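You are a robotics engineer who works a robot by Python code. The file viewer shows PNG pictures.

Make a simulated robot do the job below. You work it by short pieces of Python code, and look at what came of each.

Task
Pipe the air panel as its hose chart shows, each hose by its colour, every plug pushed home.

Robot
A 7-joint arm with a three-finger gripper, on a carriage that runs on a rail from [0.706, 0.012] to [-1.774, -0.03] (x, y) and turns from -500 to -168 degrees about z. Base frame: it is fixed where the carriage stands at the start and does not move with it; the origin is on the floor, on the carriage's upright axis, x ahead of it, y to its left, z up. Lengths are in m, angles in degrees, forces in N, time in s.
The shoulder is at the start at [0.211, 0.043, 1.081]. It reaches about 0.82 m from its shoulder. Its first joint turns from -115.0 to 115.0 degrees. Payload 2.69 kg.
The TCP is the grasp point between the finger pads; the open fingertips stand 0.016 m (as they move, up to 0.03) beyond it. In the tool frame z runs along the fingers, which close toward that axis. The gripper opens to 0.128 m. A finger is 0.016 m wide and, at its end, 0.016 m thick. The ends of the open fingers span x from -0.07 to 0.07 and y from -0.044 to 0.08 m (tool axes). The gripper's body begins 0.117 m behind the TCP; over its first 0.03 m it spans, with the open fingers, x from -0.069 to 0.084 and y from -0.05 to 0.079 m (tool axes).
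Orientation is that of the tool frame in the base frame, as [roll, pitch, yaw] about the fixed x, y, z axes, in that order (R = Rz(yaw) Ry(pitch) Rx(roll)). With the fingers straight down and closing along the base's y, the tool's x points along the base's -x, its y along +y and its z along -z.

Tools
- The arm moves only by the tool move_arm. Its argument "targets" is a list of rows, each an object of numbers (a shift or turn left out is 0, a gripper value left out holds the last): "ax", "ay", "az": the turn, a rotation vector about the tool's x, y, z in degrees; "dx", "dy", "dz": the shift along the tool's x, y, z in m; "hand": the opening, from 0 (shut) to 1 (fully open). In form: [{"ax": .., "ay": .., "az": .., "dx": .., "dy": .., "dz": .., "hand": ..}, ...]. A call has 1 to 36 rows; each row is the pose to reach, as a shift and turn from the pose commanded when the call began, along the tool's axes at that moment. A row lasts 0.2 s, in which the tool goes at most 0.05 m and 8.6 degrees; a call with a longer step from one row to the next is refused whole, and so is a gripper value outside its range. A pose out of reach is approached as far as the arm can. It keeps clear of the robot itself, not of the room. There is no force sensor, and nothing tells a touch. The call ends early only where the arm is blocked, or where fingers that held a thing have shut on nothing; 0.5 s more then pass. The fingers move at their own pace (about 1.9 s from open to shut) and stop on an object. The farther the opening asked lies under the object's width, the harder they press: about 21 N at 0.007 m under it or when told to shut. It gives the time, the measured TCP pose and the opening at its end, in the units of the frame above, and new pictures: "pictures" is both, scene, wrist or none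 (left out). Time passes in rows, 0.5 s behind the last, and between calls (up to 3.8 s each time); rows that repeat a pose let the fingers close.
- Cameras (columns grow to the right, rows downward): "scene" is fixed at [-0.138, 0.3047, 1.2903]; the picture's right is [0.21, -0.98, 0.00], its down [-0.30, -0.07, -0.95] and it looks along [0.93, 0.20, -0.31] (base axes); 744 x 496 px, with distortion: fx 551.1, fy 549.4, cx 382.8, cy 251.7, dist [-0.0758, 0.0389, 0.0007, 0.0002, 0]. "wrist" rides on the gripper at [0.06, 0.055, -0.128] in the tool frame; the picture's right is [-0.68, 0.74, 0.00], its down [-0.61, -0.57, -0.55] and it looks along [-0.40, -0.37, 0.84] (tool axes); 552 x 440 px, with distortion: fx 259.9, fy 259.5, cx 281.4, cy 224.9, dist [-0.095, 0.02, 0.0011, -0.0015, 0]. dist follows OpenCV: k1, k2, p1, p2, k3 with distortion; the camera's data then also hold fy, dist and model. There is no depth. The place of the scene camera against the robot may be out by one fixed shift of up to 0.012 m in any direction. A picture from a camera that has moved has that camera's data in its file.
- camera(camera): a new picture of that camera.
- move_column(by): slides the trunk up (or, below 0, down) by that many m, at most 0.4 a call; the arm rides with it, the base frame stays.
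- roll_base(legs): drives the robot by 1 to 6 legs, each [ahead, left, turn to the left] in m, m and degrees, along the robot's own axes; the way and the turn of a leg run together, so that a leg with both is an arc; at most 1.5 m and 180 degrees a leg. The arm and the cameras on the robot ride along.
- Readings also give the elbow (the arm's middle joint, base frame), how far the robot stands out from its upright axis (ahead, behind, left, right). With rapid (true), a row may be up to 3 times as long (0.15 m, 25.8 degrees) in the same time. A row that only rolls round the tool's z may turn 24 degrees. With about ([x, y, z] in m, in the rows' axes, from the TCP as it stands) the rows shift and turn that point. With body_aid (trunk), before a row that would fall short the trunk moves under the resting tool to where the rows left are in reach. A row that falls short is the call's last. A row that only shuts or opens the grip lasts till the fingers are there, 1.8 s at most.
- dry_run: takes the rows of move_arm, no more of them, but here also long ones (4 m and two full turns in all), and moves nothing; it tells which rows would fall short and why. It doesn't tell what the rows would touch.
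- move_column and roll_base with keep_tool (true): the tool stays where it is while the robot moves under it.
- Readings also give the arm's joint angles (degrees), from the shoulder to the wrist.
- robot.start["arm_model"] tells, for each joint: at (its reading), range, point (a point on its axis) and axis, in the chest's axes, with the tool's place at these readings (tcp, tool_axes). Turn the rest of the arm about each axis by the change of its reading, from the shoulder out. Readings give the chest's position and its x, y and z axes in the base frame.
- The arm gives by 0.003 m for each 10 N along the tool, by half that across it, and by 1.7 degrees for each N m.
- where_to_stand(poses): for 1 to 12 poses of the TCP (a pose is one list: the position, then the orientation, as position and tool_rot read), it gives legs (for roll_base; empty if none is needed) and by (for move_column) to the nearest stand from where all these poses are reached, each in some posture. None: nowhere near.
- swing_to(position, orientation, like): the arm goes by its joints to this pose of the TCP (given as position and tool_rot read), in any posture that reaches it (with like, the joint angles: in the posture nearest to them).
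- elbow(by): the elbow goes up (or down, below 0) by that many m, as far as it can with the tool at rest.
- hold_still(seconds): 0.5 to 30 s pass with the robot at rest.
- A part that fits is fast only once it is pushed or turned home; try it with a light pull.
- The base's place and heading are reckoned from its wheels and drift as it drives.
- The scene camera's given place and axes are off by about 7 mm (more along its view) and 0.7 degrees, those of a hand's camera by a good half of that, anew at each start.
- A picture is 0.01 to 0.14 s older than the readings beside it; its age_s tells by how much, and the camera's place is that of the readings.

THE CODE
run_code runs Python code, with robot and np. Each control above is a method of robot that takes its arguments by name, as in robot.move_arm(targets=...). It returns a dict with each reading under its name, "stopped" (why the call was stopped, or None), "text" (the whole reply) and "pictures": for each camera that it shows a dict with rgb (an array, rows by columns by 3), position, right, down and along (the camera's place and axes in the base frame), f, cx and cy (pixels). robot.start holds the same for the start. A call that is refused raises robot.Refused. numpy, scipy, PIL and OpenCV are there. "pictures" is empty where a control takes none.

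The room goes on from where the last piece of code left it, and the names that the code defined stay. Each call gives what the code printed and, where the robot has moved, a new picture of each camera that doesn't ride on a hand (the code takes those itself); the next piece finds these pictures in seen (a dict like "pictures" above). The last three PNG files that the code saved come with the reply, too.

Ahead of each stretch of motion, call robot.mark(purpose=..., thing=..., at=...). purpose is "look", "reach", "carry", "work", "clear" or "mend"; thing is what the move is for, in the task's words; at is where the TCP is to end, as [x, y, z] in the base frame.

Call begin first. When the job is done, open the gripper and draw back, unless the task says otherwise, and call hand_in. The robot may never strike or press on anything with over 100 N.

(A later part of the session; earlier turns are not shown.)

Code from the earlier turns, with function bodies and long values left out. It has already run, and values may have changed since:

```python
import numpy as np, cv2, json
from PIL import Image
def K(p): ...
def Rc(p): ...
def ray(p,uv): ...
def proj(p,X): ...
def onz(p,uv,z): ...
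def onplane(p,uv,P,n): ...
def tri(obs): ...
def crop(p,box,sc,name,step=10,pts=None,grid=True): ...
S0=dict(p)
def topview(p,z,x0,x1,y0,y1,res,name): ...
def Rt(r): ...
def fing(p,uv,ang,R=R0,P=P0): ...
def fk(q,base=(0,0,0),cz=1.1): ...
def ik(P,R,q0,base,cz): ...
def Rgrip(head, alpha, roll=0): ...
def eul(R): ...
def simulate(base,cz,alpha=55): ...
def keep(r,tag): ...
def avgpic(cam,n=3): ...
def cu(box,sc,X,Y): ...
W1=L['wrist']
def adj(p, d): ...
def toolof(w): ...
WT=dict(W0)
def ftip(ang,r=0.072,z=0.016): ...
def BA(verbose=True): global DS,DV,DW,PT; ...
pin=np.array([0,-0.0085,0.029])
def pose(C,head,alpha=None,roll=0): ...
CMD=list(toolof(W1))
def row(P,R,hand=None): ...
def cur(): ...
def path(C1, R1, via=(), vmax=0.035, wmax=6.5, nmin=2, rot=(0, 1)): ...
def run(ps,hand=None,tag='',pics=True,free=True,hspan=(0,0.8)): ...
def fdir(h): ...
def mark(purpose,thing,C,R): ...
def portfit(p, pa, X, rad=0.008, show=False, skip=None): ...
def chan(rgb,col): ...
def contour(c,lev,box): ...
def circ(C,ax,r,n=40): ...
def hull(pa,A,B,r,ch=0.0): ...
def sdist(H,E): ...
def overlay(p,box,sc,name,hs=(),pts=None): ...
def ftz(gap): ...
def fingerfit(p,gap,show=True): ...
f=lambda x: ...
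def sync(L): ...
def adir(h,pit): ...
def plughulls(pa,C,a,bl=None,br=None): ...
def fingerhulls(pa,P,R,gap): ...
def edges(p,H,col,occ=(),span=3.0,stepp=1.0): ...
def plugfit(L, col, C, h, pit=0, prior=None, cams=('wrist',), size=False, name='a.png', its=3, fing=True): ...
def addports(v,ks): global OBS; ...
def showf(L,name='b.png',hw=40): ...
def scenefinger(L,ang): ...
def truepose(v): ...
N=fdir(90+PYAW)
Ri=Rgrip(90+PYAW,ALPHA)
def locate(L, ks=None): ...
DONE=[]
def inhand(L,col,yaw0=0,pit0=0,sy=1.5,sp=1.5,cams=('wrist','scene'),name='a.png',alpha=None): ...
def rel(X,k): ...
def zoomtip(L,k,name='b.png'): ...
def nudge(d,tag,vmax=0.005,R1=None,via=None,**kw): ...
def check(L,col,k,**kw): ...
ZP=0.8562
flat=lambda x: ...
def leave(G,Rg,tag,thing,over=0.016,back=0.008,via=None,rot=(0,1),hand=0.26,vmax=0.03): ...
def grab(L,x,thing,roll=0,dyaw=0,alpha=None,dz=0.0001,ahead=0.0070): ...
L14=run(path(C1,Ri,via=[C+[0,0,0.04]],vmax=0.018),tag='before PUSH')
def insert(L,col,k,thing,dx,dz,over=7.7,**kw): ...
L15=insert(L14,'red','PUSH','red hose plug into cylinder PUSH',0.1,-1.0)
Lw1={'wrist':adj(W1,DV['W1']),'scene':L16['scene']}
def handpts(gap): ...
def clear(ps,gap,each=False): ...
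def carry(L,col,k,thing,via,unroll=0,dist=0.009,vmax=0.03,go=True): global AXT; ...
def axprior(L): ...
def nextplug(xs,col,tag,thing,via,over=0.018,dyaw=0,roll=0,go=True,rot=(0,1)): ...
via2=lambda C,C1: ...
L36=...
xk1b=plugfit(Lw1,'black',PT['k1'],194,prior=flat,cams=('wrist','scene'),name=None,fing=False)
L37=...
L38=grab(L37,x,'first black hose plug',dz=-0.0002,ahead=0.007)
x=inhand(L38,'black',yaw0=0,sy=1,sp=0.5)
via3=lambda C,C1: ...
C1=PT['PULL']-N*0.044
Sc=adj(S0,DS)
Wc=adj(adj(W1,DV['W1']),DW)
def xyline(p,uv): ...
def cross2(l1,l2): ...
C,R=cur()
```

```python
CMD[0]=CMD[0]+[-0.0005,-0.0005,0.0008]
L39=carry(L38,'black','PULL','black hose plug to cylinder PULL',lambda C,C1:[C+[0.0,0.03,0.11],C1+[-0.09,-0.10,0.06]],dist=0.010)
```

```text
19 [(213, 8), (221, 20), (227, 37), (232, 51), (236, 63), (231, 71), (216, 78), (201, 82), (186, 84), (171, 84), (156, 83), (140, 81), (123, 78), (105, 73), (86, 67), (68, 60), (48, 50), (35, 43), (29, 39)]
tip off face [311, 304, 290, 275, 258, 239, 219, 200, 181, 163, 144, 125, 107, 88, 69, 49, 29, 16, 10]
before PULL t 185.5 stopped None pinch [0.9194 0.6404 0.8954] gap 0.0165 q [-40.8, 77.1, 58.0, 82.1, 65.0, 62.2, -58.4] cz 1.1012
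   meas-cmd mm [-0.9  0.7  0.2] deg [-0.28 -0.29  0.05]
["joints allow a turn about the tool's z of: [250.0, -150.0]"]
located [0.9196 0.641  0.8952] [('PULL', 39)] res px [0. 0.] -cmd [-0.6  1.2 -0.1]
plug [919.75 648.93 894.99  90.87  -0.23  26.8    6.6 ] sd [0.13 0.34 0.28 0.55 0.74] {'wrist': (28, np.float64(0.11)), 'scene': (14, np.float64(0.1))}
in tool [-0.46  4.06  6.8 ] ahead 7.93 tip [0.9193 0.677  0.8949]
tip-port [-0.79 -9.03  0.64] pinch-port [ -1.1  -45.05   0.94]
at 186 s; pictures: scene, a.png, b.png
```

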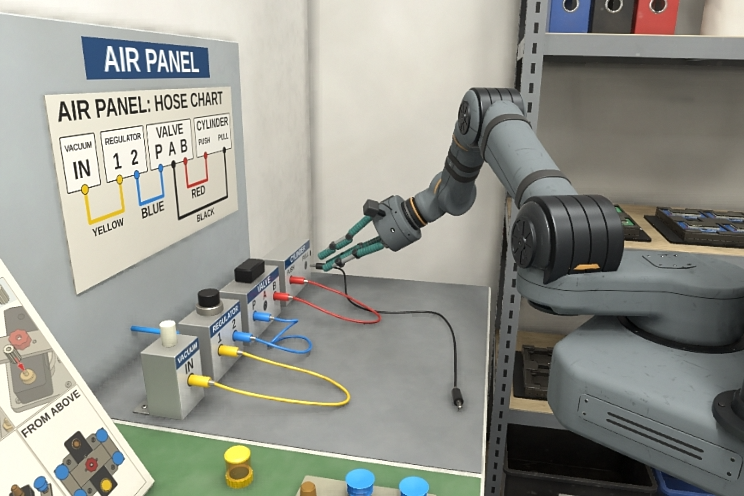

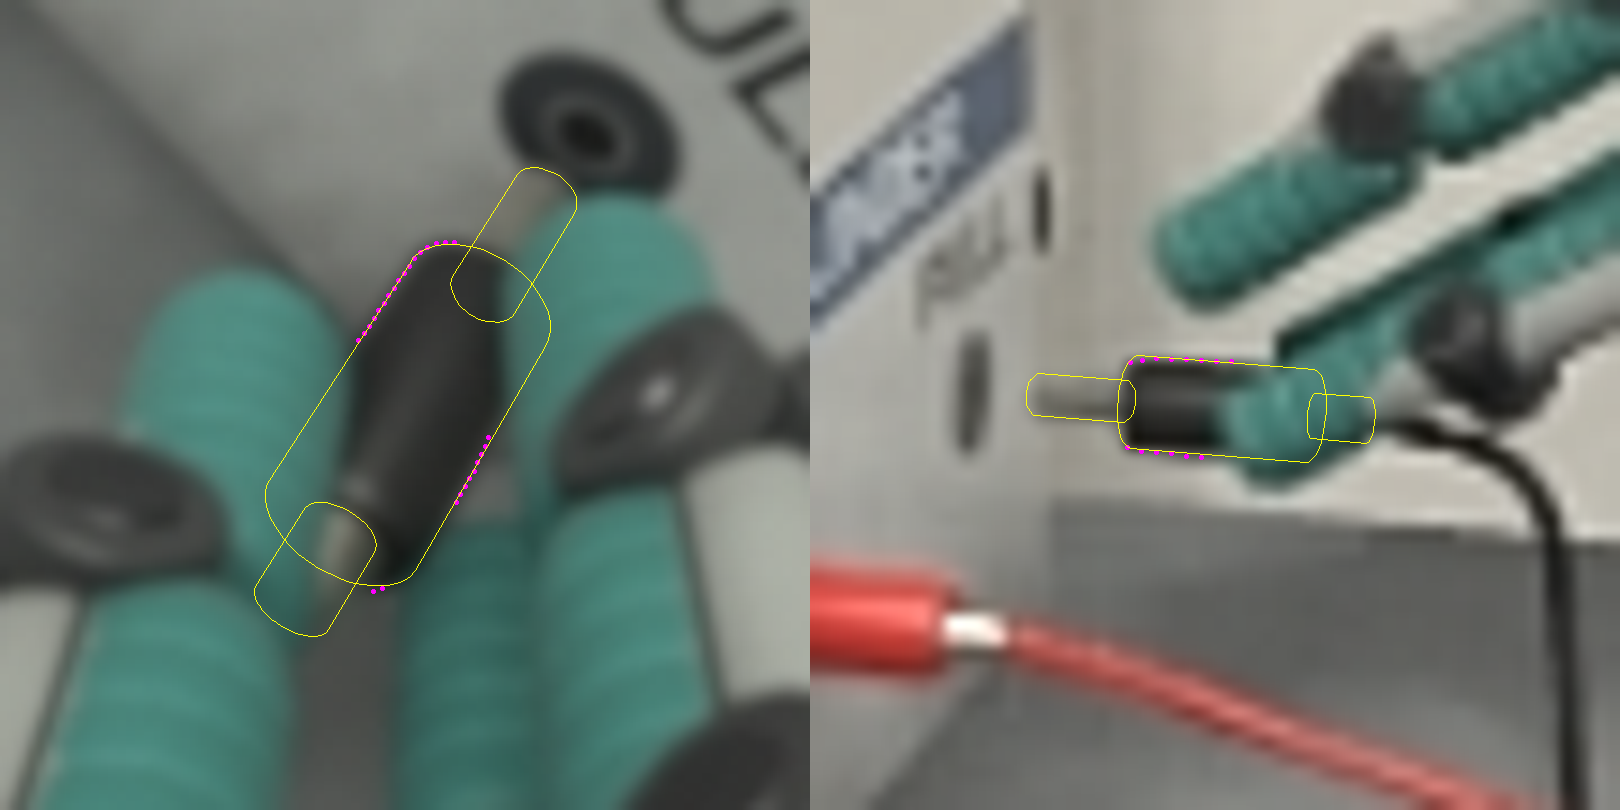

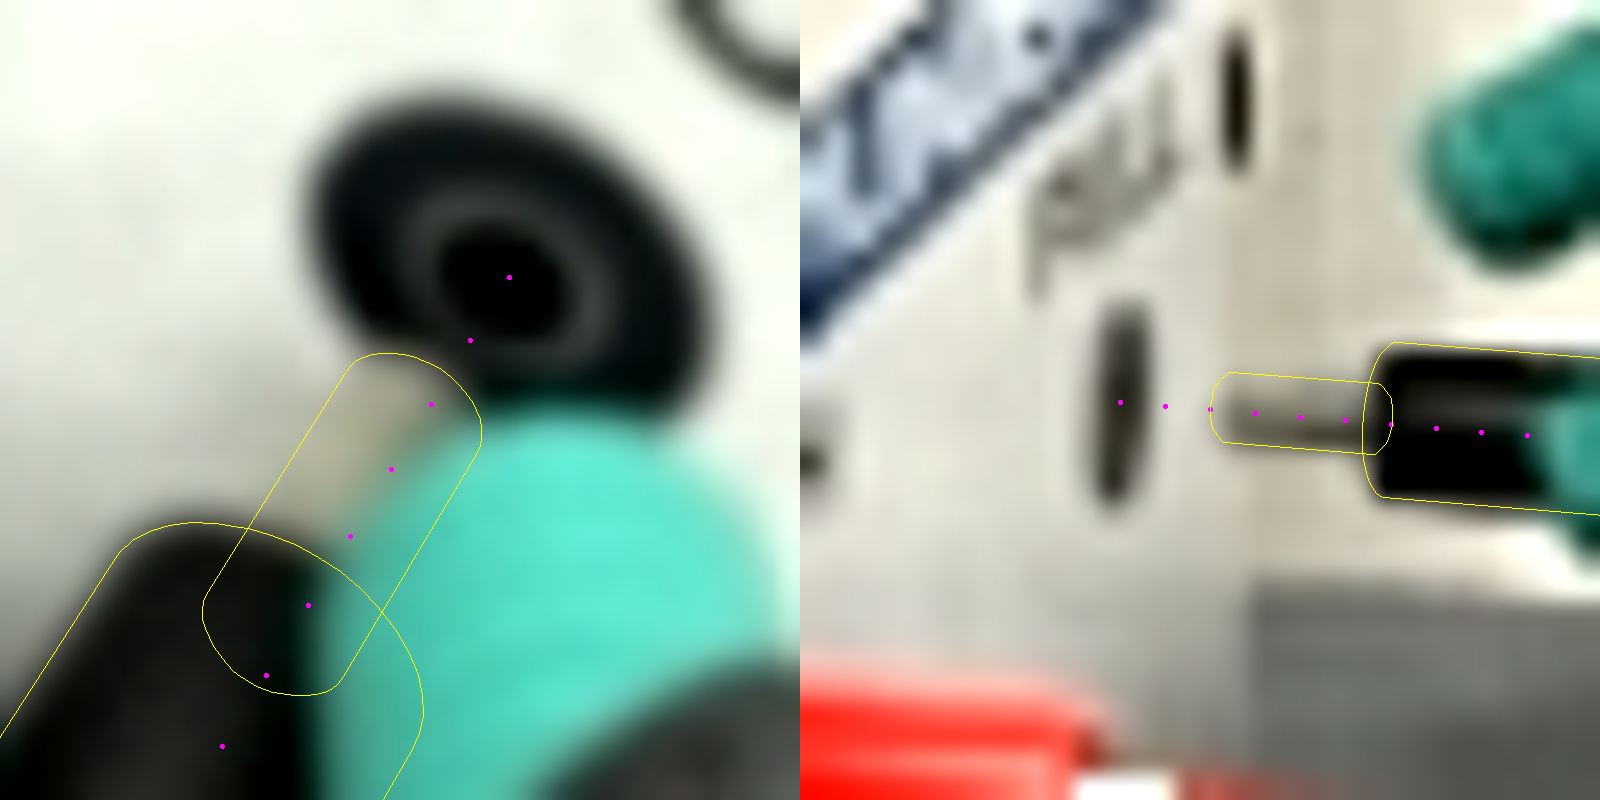

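```python
L40=insert(L39,'black','PULL','black hose plug into cylinder PULL',0.9,-0.3,over=8.2,**axprior(L39))
```

```text
enter PULL t 187.9 stopped None pinch [0.9199 0.6547 0.8947] gap 0.0165 q [-40.1, 74.5, 58.8, 80.1, 65.7, 60.7, -56.1] cz 1.1007
   meas-cmd mm [-1.  -1.6 -0.1] deg [-0.43 -0.25  0.05]
["joints allow a turn about the tool's z of: [250.0, -150.0]"]
located [0.9207 0.6543 0.8946] [] res px [] -cmd [-0.2 -1.8 -0.3]
depth 4.3
home PULL t 189.9 stopped None pinch [0.9203 0.6651 0.8948] gap 0.0165 q [-39.4, 72.4, 59.1, 78.8, 66.0, 59.2, -53.8] cz 1.1013
   meas-cmd mm [-0.4 -6.3  0.6] deg [-0.89 -0.16 -0.18]
["joints allow a turn about the tool's z of: [250.0, -150.0]"]
located [0.921  0.6648 0.8947] [] res px [] -cmd [ 0.3 -6.6  0.5]
plug [920.65 674.87 894.67  92.54  -1.67  26.8    6.6 ] sd [0.15 0.44 0.3  0.95 1.25] {'wrist': (30, np.float64(0.38)), 'scene': (16, np.float64(0.15))}
in tool [-0.02  5.4   8.48] ahead 10.05 tip [0.9194 0.7029 0.8939]
tip-port [-0.29 16.87 -0.38] front 2.17 pinch-port [  0.68 -21.25   0.51]
at 191 s; pictures: scene, a.png, b.png
```

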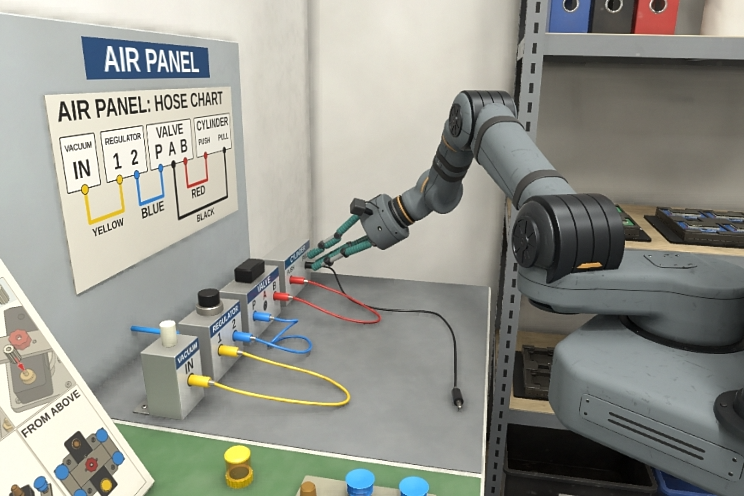

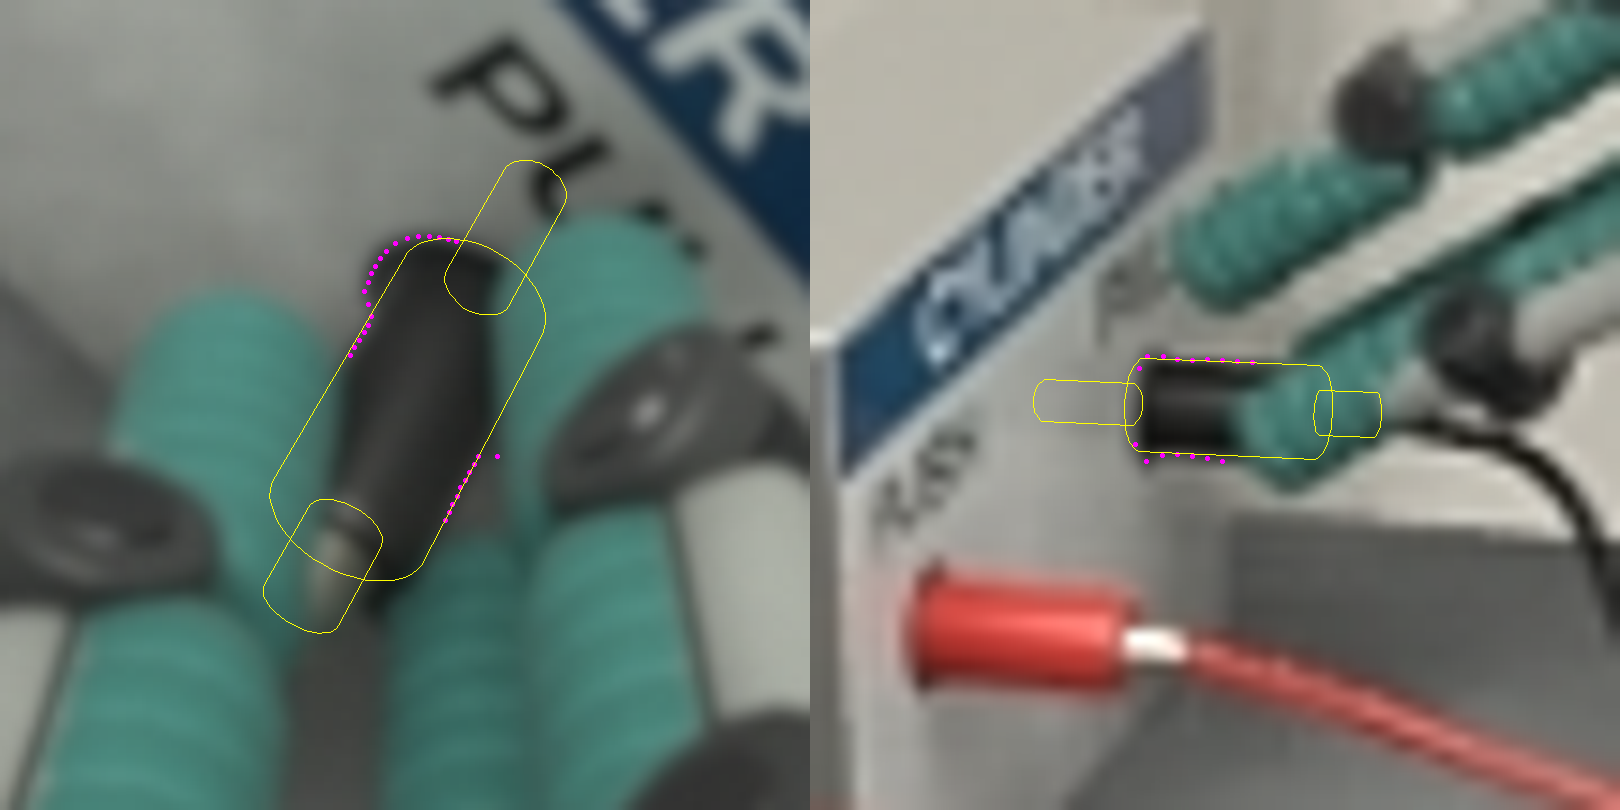

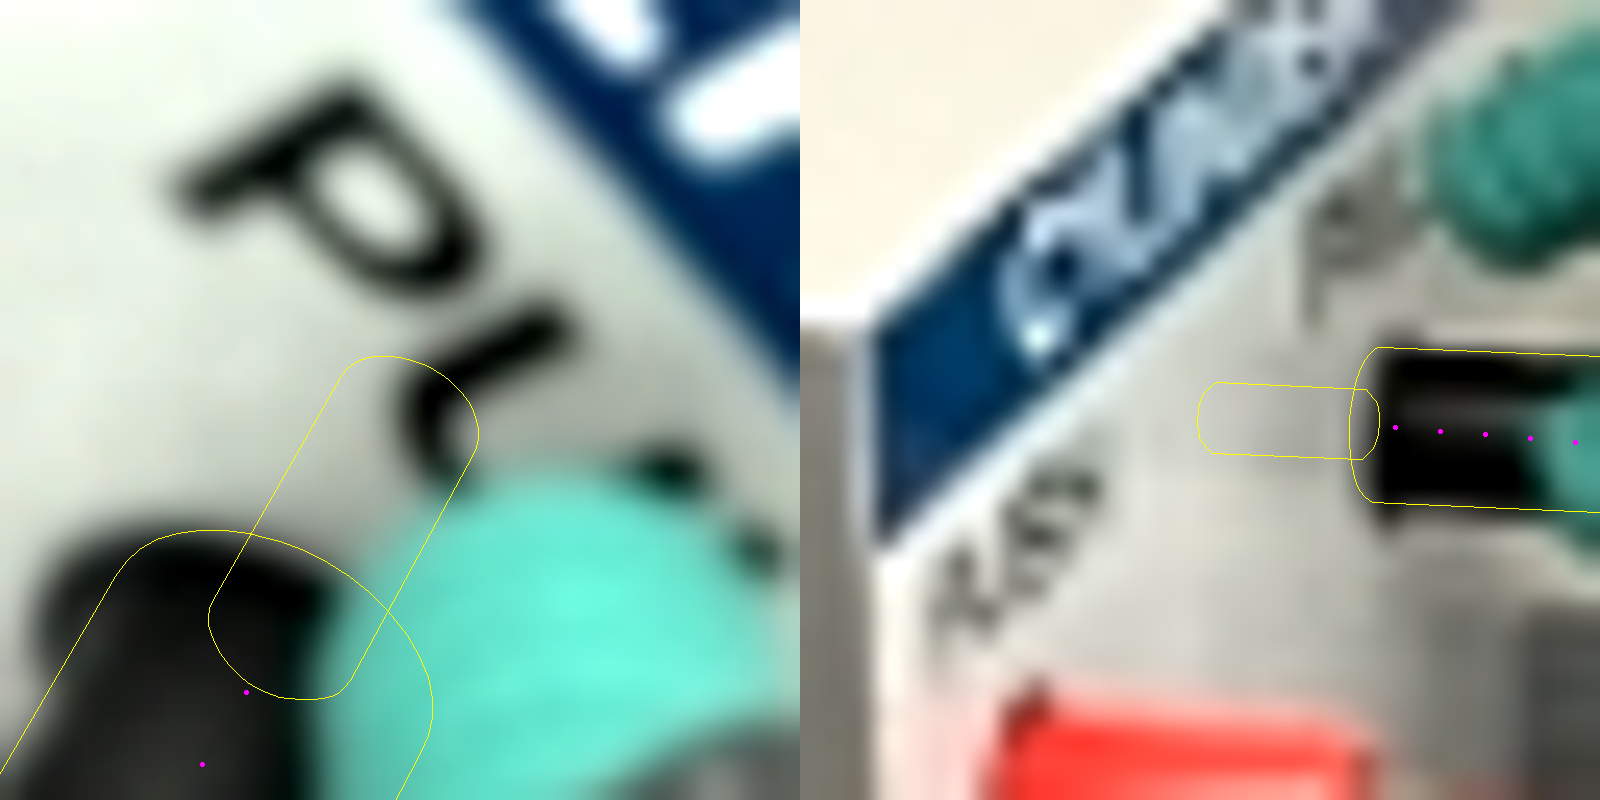

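```python
def seat(Lb,La,k,name=None):
    # Lb: free in front of the port (gives the plug in the hand); La: pushed in. Gap from the ring's outline, slip from the ferrule.
    F=Lb['R'].T@(Lb['tip']-Lb['ax']*0.0145-Lb['P']);a=Lb['R'].T@Lb['ax'];wt=adj(WT,DW)
    o=portfit(La['wrist'],adj(La['wrist'],DW),PT[k],rad=0.0087,skip=lambda d:not(95<d<225))
    if o is None:print('no ring');g=None
    else:
        ts=np.linspace(-0.004,0.006,201);e=np.linalg.norm(proj(wt,F+np.outer(ts,a))-o[0],axis=1);g=ts[e.argmin()]*1e3;print(k,'gap if no slip',round(g,2),'off px',e.min().round(2),o[2])
    u,v=proj(wt,F-a*0.018)[0].round().astype(int);ims=[]
    for LL in (Lb,La):
        im=np.clip((LL['wrist']['rgb']/255.)**0.7*330-40,0,255).astype(np.uint8);ims.append(crop(im,(u-22,v-30,u+22,v+26),16,'c.png',step=5))
    im=Image.new('RGB',(1408,896));im.paste(ims[0],(0,0));im.paste(ims[1],(704,0));im.save(name or 'c.png')
seat(L39,L40,'PULL','a.png');seat(L14,L15,'PUSH','c.png')
```

```text
PULL gap if no slip -0.75 off px 0.25 15
no ring
at 191 s; pictures: a.png, c.png
```

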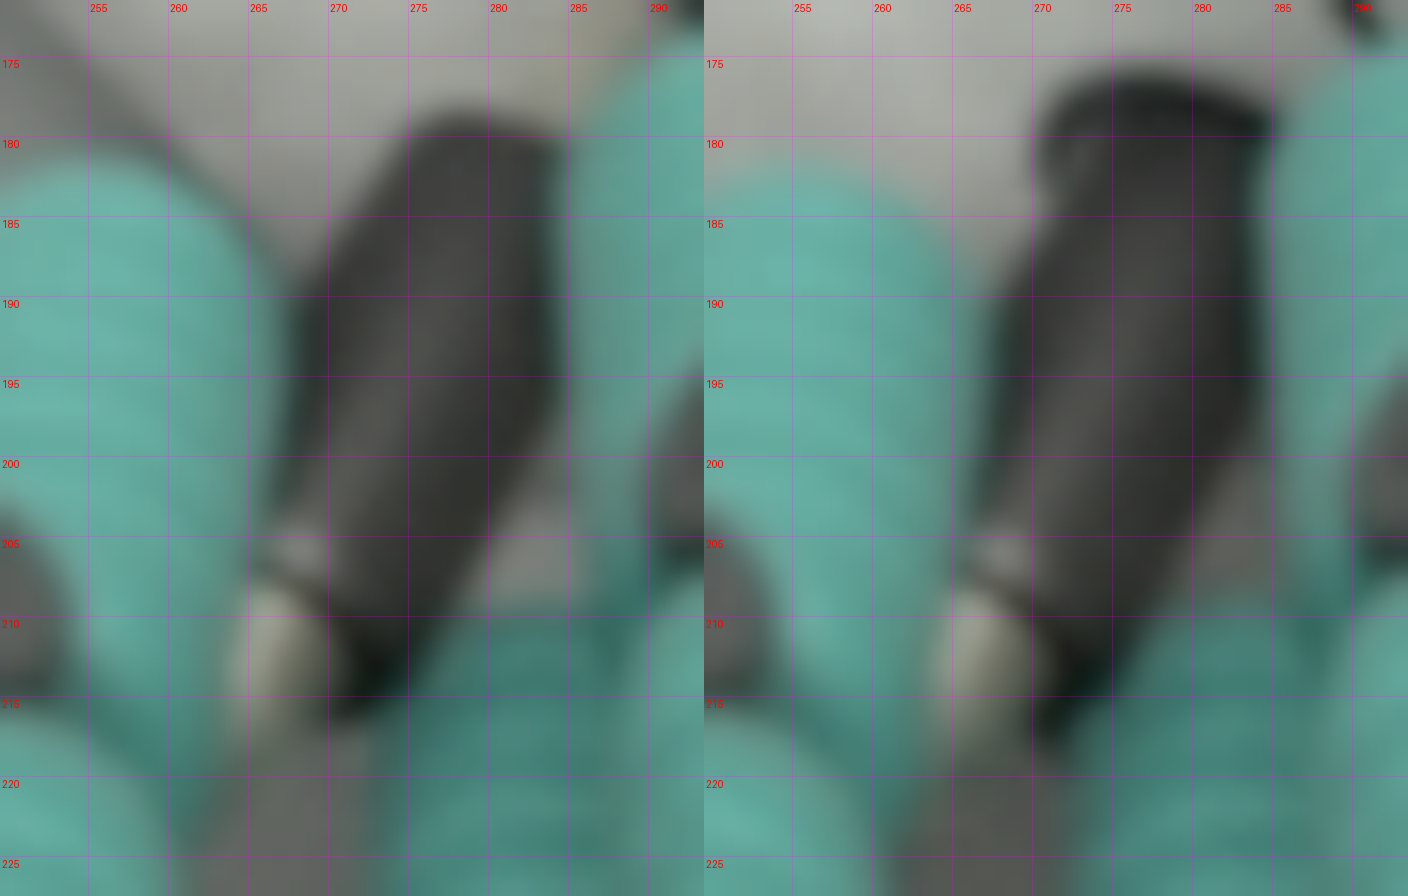

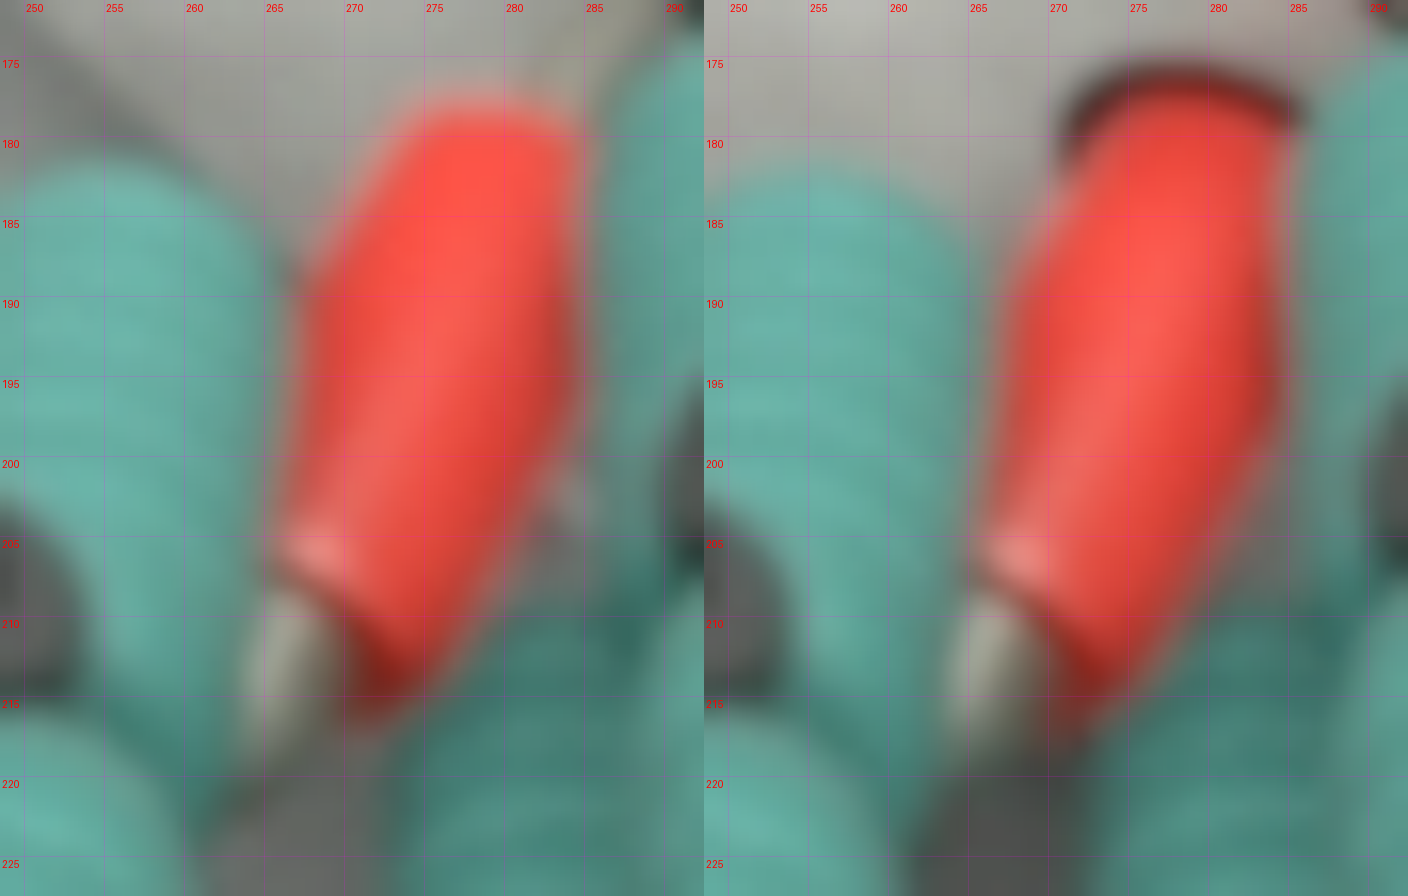

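```python
L41=nudge([0,-9.7,0],'pull PULL',vmax=0.004);locate(L41,['A']);print(rel(L41['C'],'PULL'));seat(L39,L41,'PULL','a.png')
xk2=plugfit(L41,'black',PT['k2'],194,prior=flat,cams=('scene',),name=None,fing=False)
topview(adj(L41['scene'],DS),ZP-0.003,0.38,1.0,0.28,0.72,0.0006,'c.png')
crop(L41['scene'],(270,240,470,350),7,'b.png',grid=False)
```

```text
pull PULL t 193.5 stopped None pinch [0.9206 0.6658 0.8955] gap 0.0165 q [-39.6, 73.0, 59.2, 79.0, 66.1, 60.2, -55.1] cz 1.1006
   meas-cmd mm [-0.2  3.8  1.1] deg [-0.35 -0.35  0.08]
["joints allow a turn about the tool's z of: [250.0, -150.0]"]
located [0.921  0.6652 0.8949] [] res px [] -cmd [0.2 3.2 0.5]
[  0.66 -20.89   0.68]
PULL gap if no slip -0.95 off px 0.11 15
plug [547.95 331.49 856.2  192.8    0.    26.8    6.6 ] sd [0.61 0.17 0.01 0.73 0.01] {'scene': (34, np.float64(0.1))}
at 194 s; pictures: scene, a.png, c.png, b.png
```

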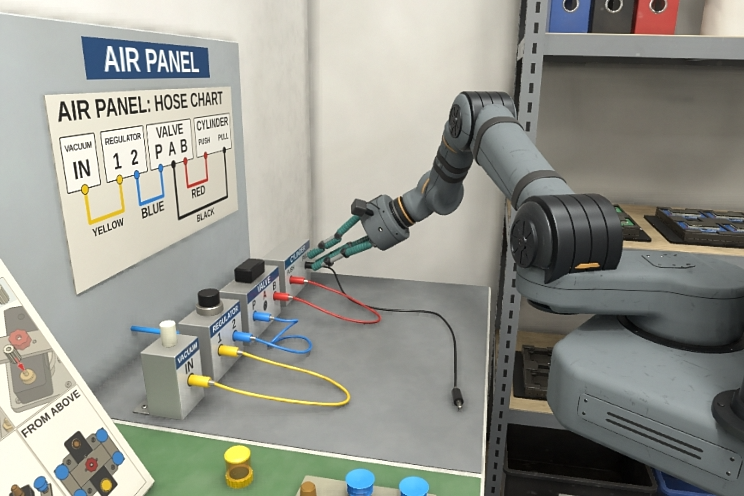

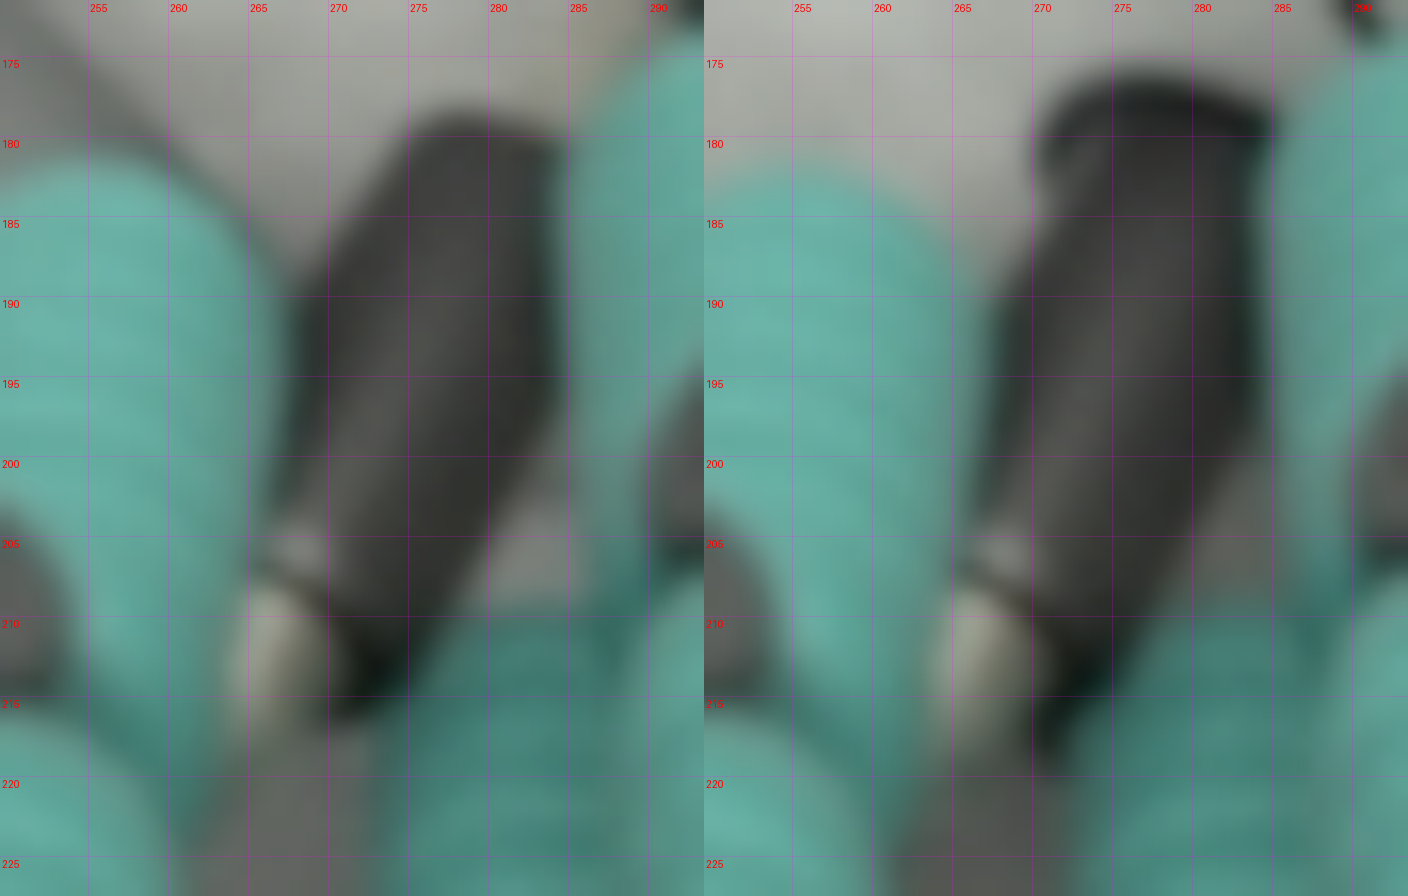

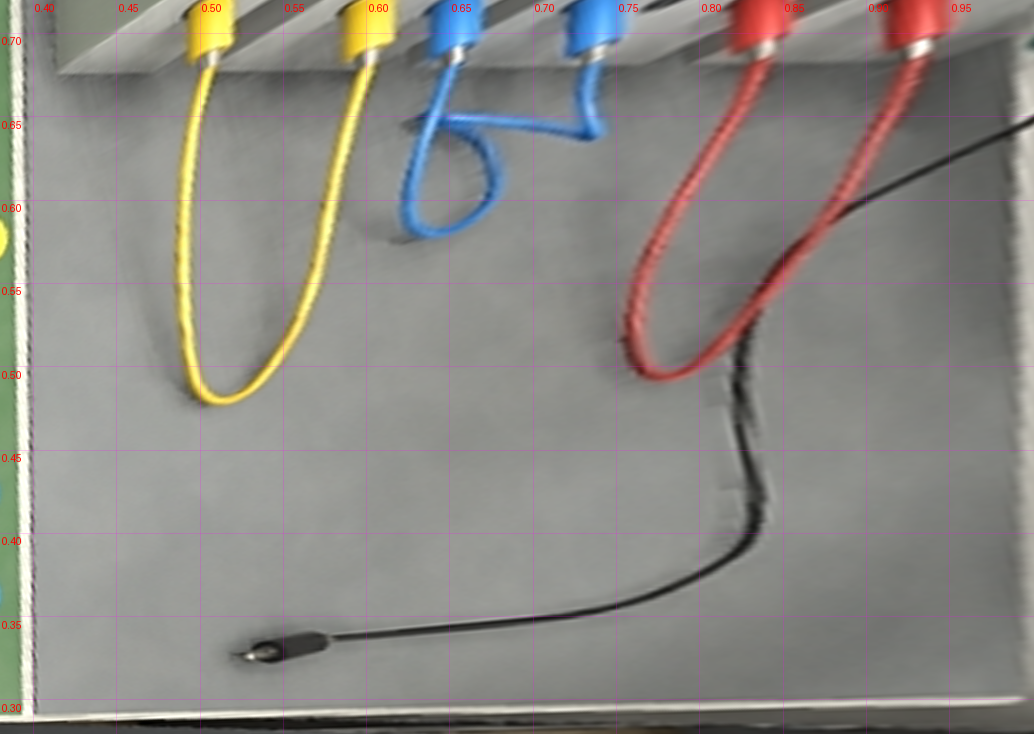

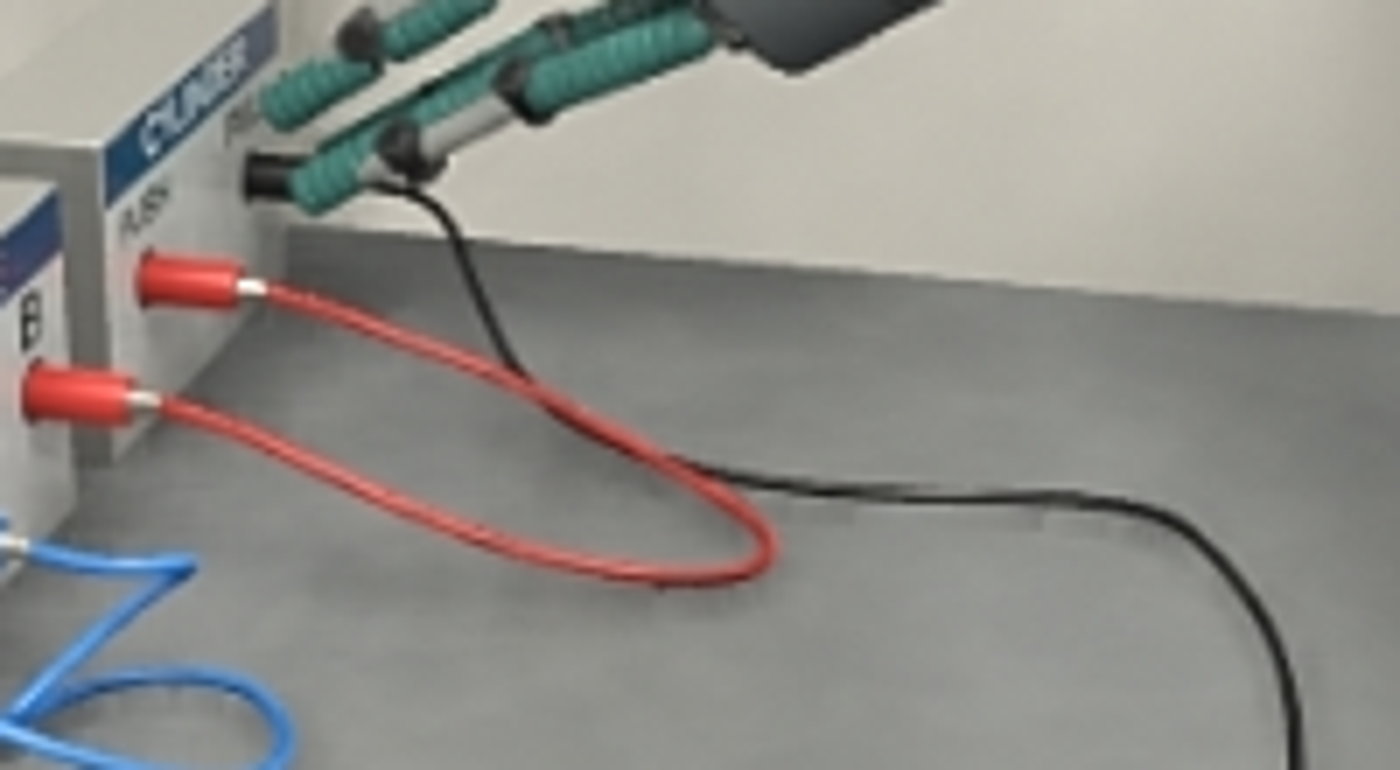

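```python
DONE.append('PULL');CMD[0]=CMD[0]+[0,0.0007,0]
L42,x=nextplug(xk2,'black','second black hose plug','black hose plug',lambda C1,T:[C1+[-0.10,-0.06,0.04],T+[0.01,0.05,0.07]])
```

```text
19 [(27, 53), (31, 56), (40, 60), (56, 66), (74, 71), (94, 74), (115, 76), (137, 77), (157, 77), (177, 75), (198, 73), (219, 69), (239, 63), (253, 56), (255, 48), (256, 38), (256, 27), (253, 19), (250, 15)]
every row is in reach
let go t 197.7 stopped None pinch [0.919  0.6378 0.9116] gap 0.0264 q [-40.4, 77.0, 55.3, 83.2, 63.4, 62.7, -56.7] cz 1.1006
   meas-cmd mm [-2.2  0.1 -0.8] deg [-0.29 -0.21 -0.03]
["joints allow a turn about the tool's z of: [250.0, -150.0]"]
second black hose plug t 202.1 stopped None pinch [0.5629 0.3333 0.8735] gap 0.0296 q [-44.7, 73.0, 50.6, 111.5, -10.9, 89.5, -110.8] cz 1.1007
   meas-cmd mm [ 0.4 -1.4 -0.7] deg [-0.01  0.03  0.27]
["joints allow a turn about the tool's z of: [290.0, -60.0]"]
located [0.5633 0.3335 0.8732] [] res px [] -cmd [ 0.7 -1.2 -1. ]
plug [546.67 331.82 856.2  192.99  -0.    26.8    6.6 ] sd [0.18 0.06 0.01 0.43 0.01] {'wrist': (59, np.float64(0.11))}
at 202 s; pictures: scene, a.png, c.png
```

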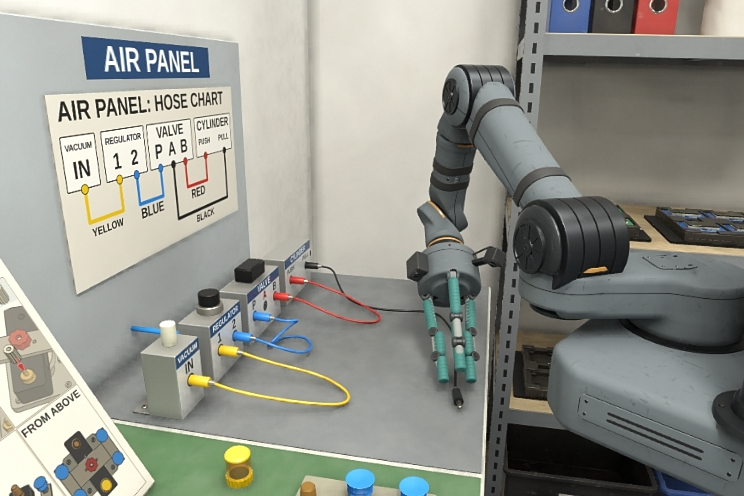

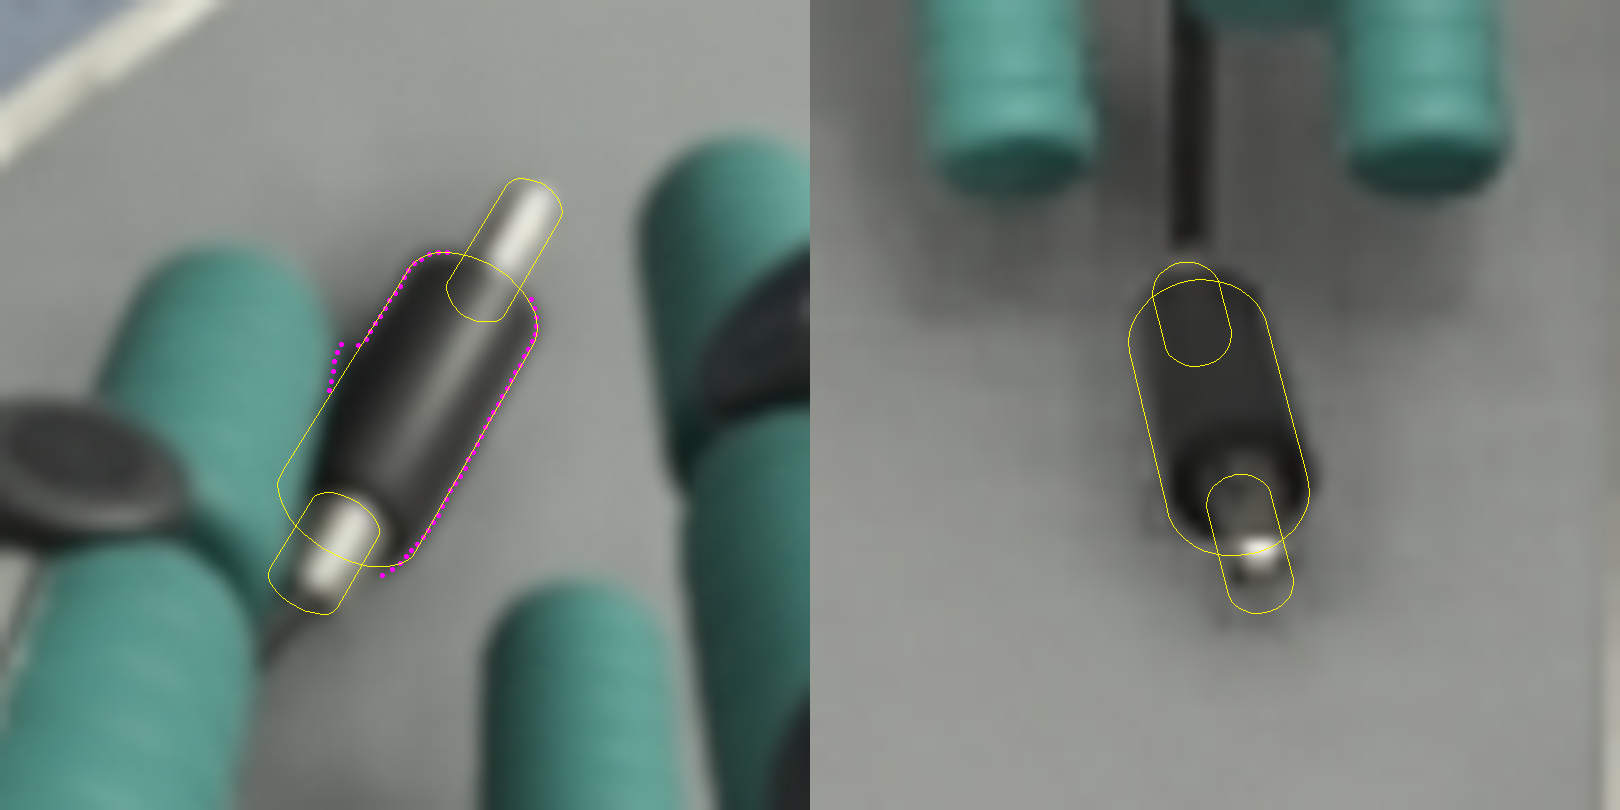

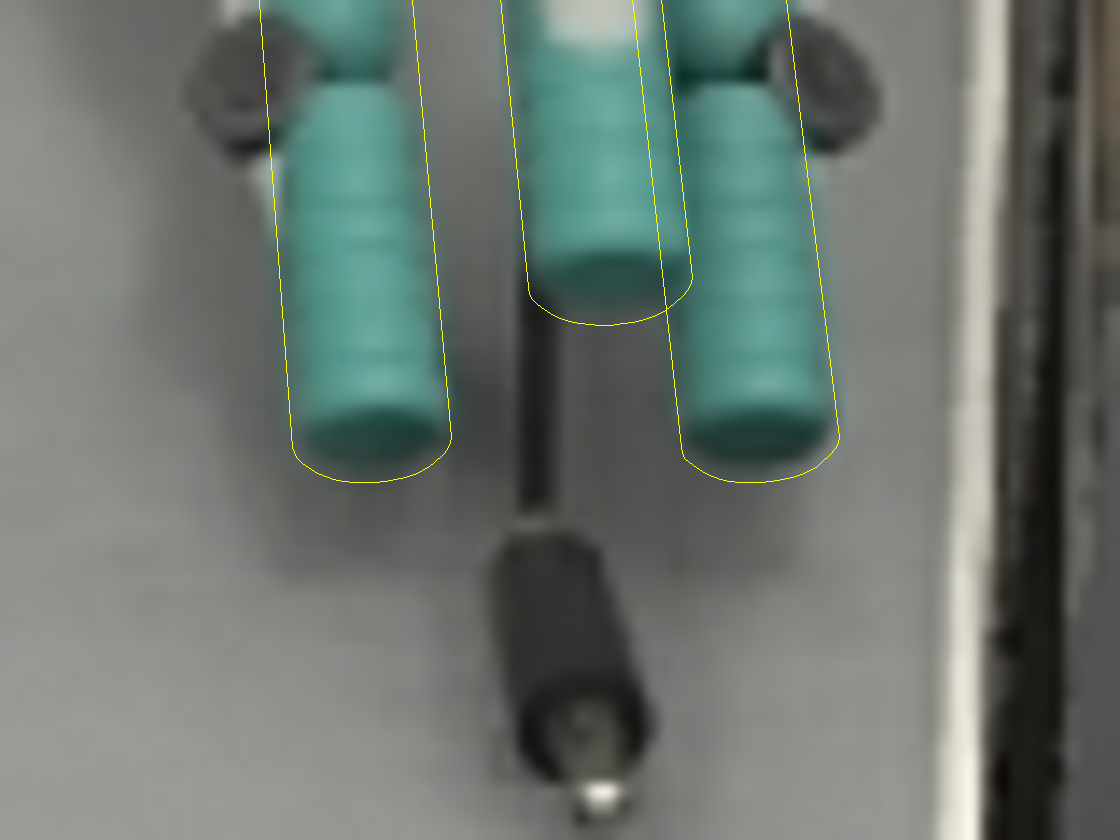

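```python
x[0]+=0.3
L43=grab(L42,x,'second black hose plug',dz=-0.0002,ahead=0.007)
locate(L43);x=inhand(L43,'black',yaw0=0,sy=1,sp=0.5)
via4=lambda C,C1:[C+[0.0,0.02,0.08],C1+[-0.005,-0.10,0.025]]
C,R=cur();C1=PT['A']-N*0.045
print(robot.dry_run(targets=[row(*p_) for p_ in path(C1,Ri,via=via4(C,C1))+[(C1+N*0.033-Ri@pin,Ri)]])['text'])
```

```text
grip t 208.3 stopped None pinch [0.552  0.3344 0.8572] gap 0.0163 q [-46.4, 73.9, 53.2, 111.8, -8.4, 85.5, -109.8] cz 1.1007
   meas-cmd mm [-1.9  1.1  1.2] deg [ 0.01 -0.2   0.12]
["joints allow a turn about the tool's z of: [280.0, -60.0]"]
located [0.5527 0.3341 0.857 ] [] res px [] -cmd [-1.2  0.7  1. ]
plug [ 545.42  332.4   857.18 -167.52   -0.26   26.8     6.6 ] sd [0.27 0.09 0.23 0.54 0.49] {'wrist': (26, np.float64(0.04)), 'scene': (20, np.float64(0.19))}
in tool [-0.03  4.19  6.23] ahead 7.5 tip [0.518  0.3263 0.8571]
every row is in reach
at 210 s; pictures: scene, a.png
```

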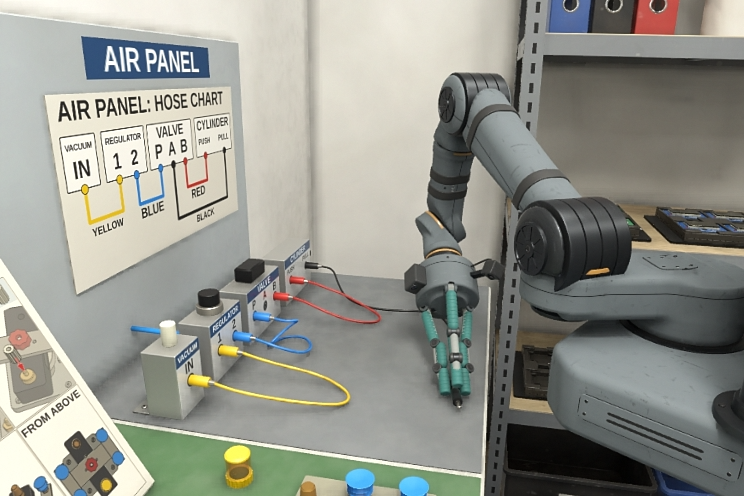

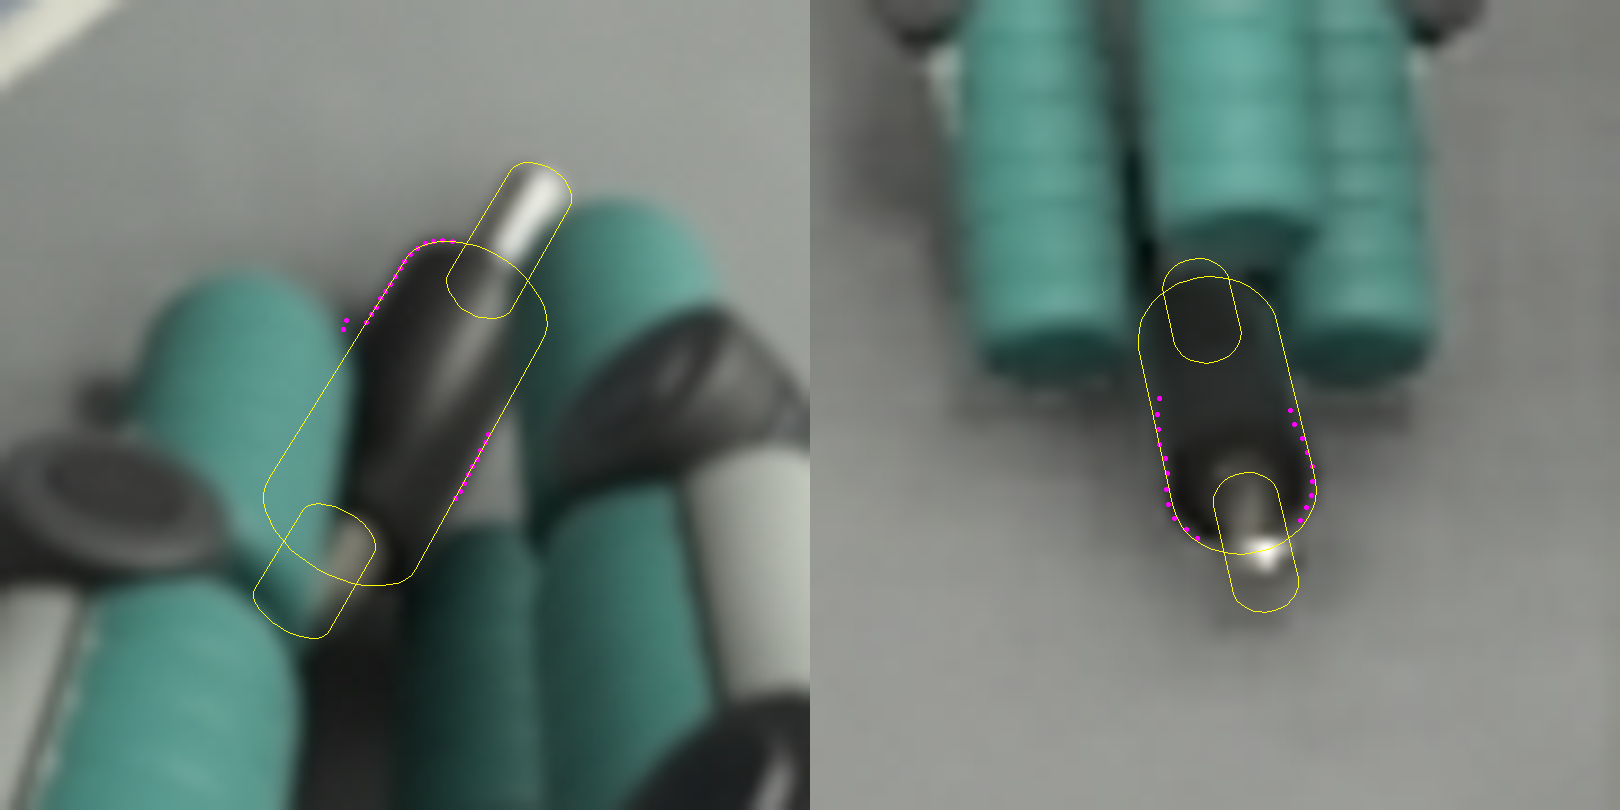

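```python
CMD[0]=CMD[0]+[-0.0008,-0.0003,0.0008]
L44=carry(L43,'black','A','black hose plug to valve A',via4,dist=0.010)
crop(L44['wrist'],(0,0,552,440),2,'c.png',grid=False)
```

```text
18 [(252, 6), (260, 15), (265, 27), (268, 36), (268, 44), (266, 50), (249, 55), (229, 58), (208, 59), (187, 60), (163, 59), (139, 57), (115, 55), (92, 52), (69, 48), (48, 44), (35, 41), (28, 39)]
tip off face [351, 344, 332, 315, 297, 276, 253, 229, 204, 178, 152, 125, 100, 75, 52, 30, 16, 10]
before A t 214.2 stopped None pinch [0.7025 0.6369 0.8942] gap 0.0163 q [-69.4, 91.0, 44.1, 120.2, 100.4, 58.3, -89.1] cz 1.0994
   meas-cmd mm [ 1.4  0.1 -0.8] deg [ 0.1  -0.18  0.34]
["joints allow a turn about the tool's z of: [280.0, -100.0]"]
located [0.7024 0.6361 0.8947] [('A', 44)] res px [0. 0.] -cmd [ 1.3 -0.7 -0.3]
plug [702.33 643.93 894.61  91.99  -0.33  26.8    6.61] sd [0.12 0.31 0.25 0.57 0.73] {'wrist': (27, np.float64(0.08)), 'scene': (17, np.float64(0.1))}
in tool [-0.15  4.05  6.68] ahead 7.81 tip [0.7014 0.672  0.8944]
tip-port [  0.84 -10.36   0.22] pinch-port [  1.3  -46.26   0.48]
at 215 s; pictures: scene, a.png, b.png, c.png
```

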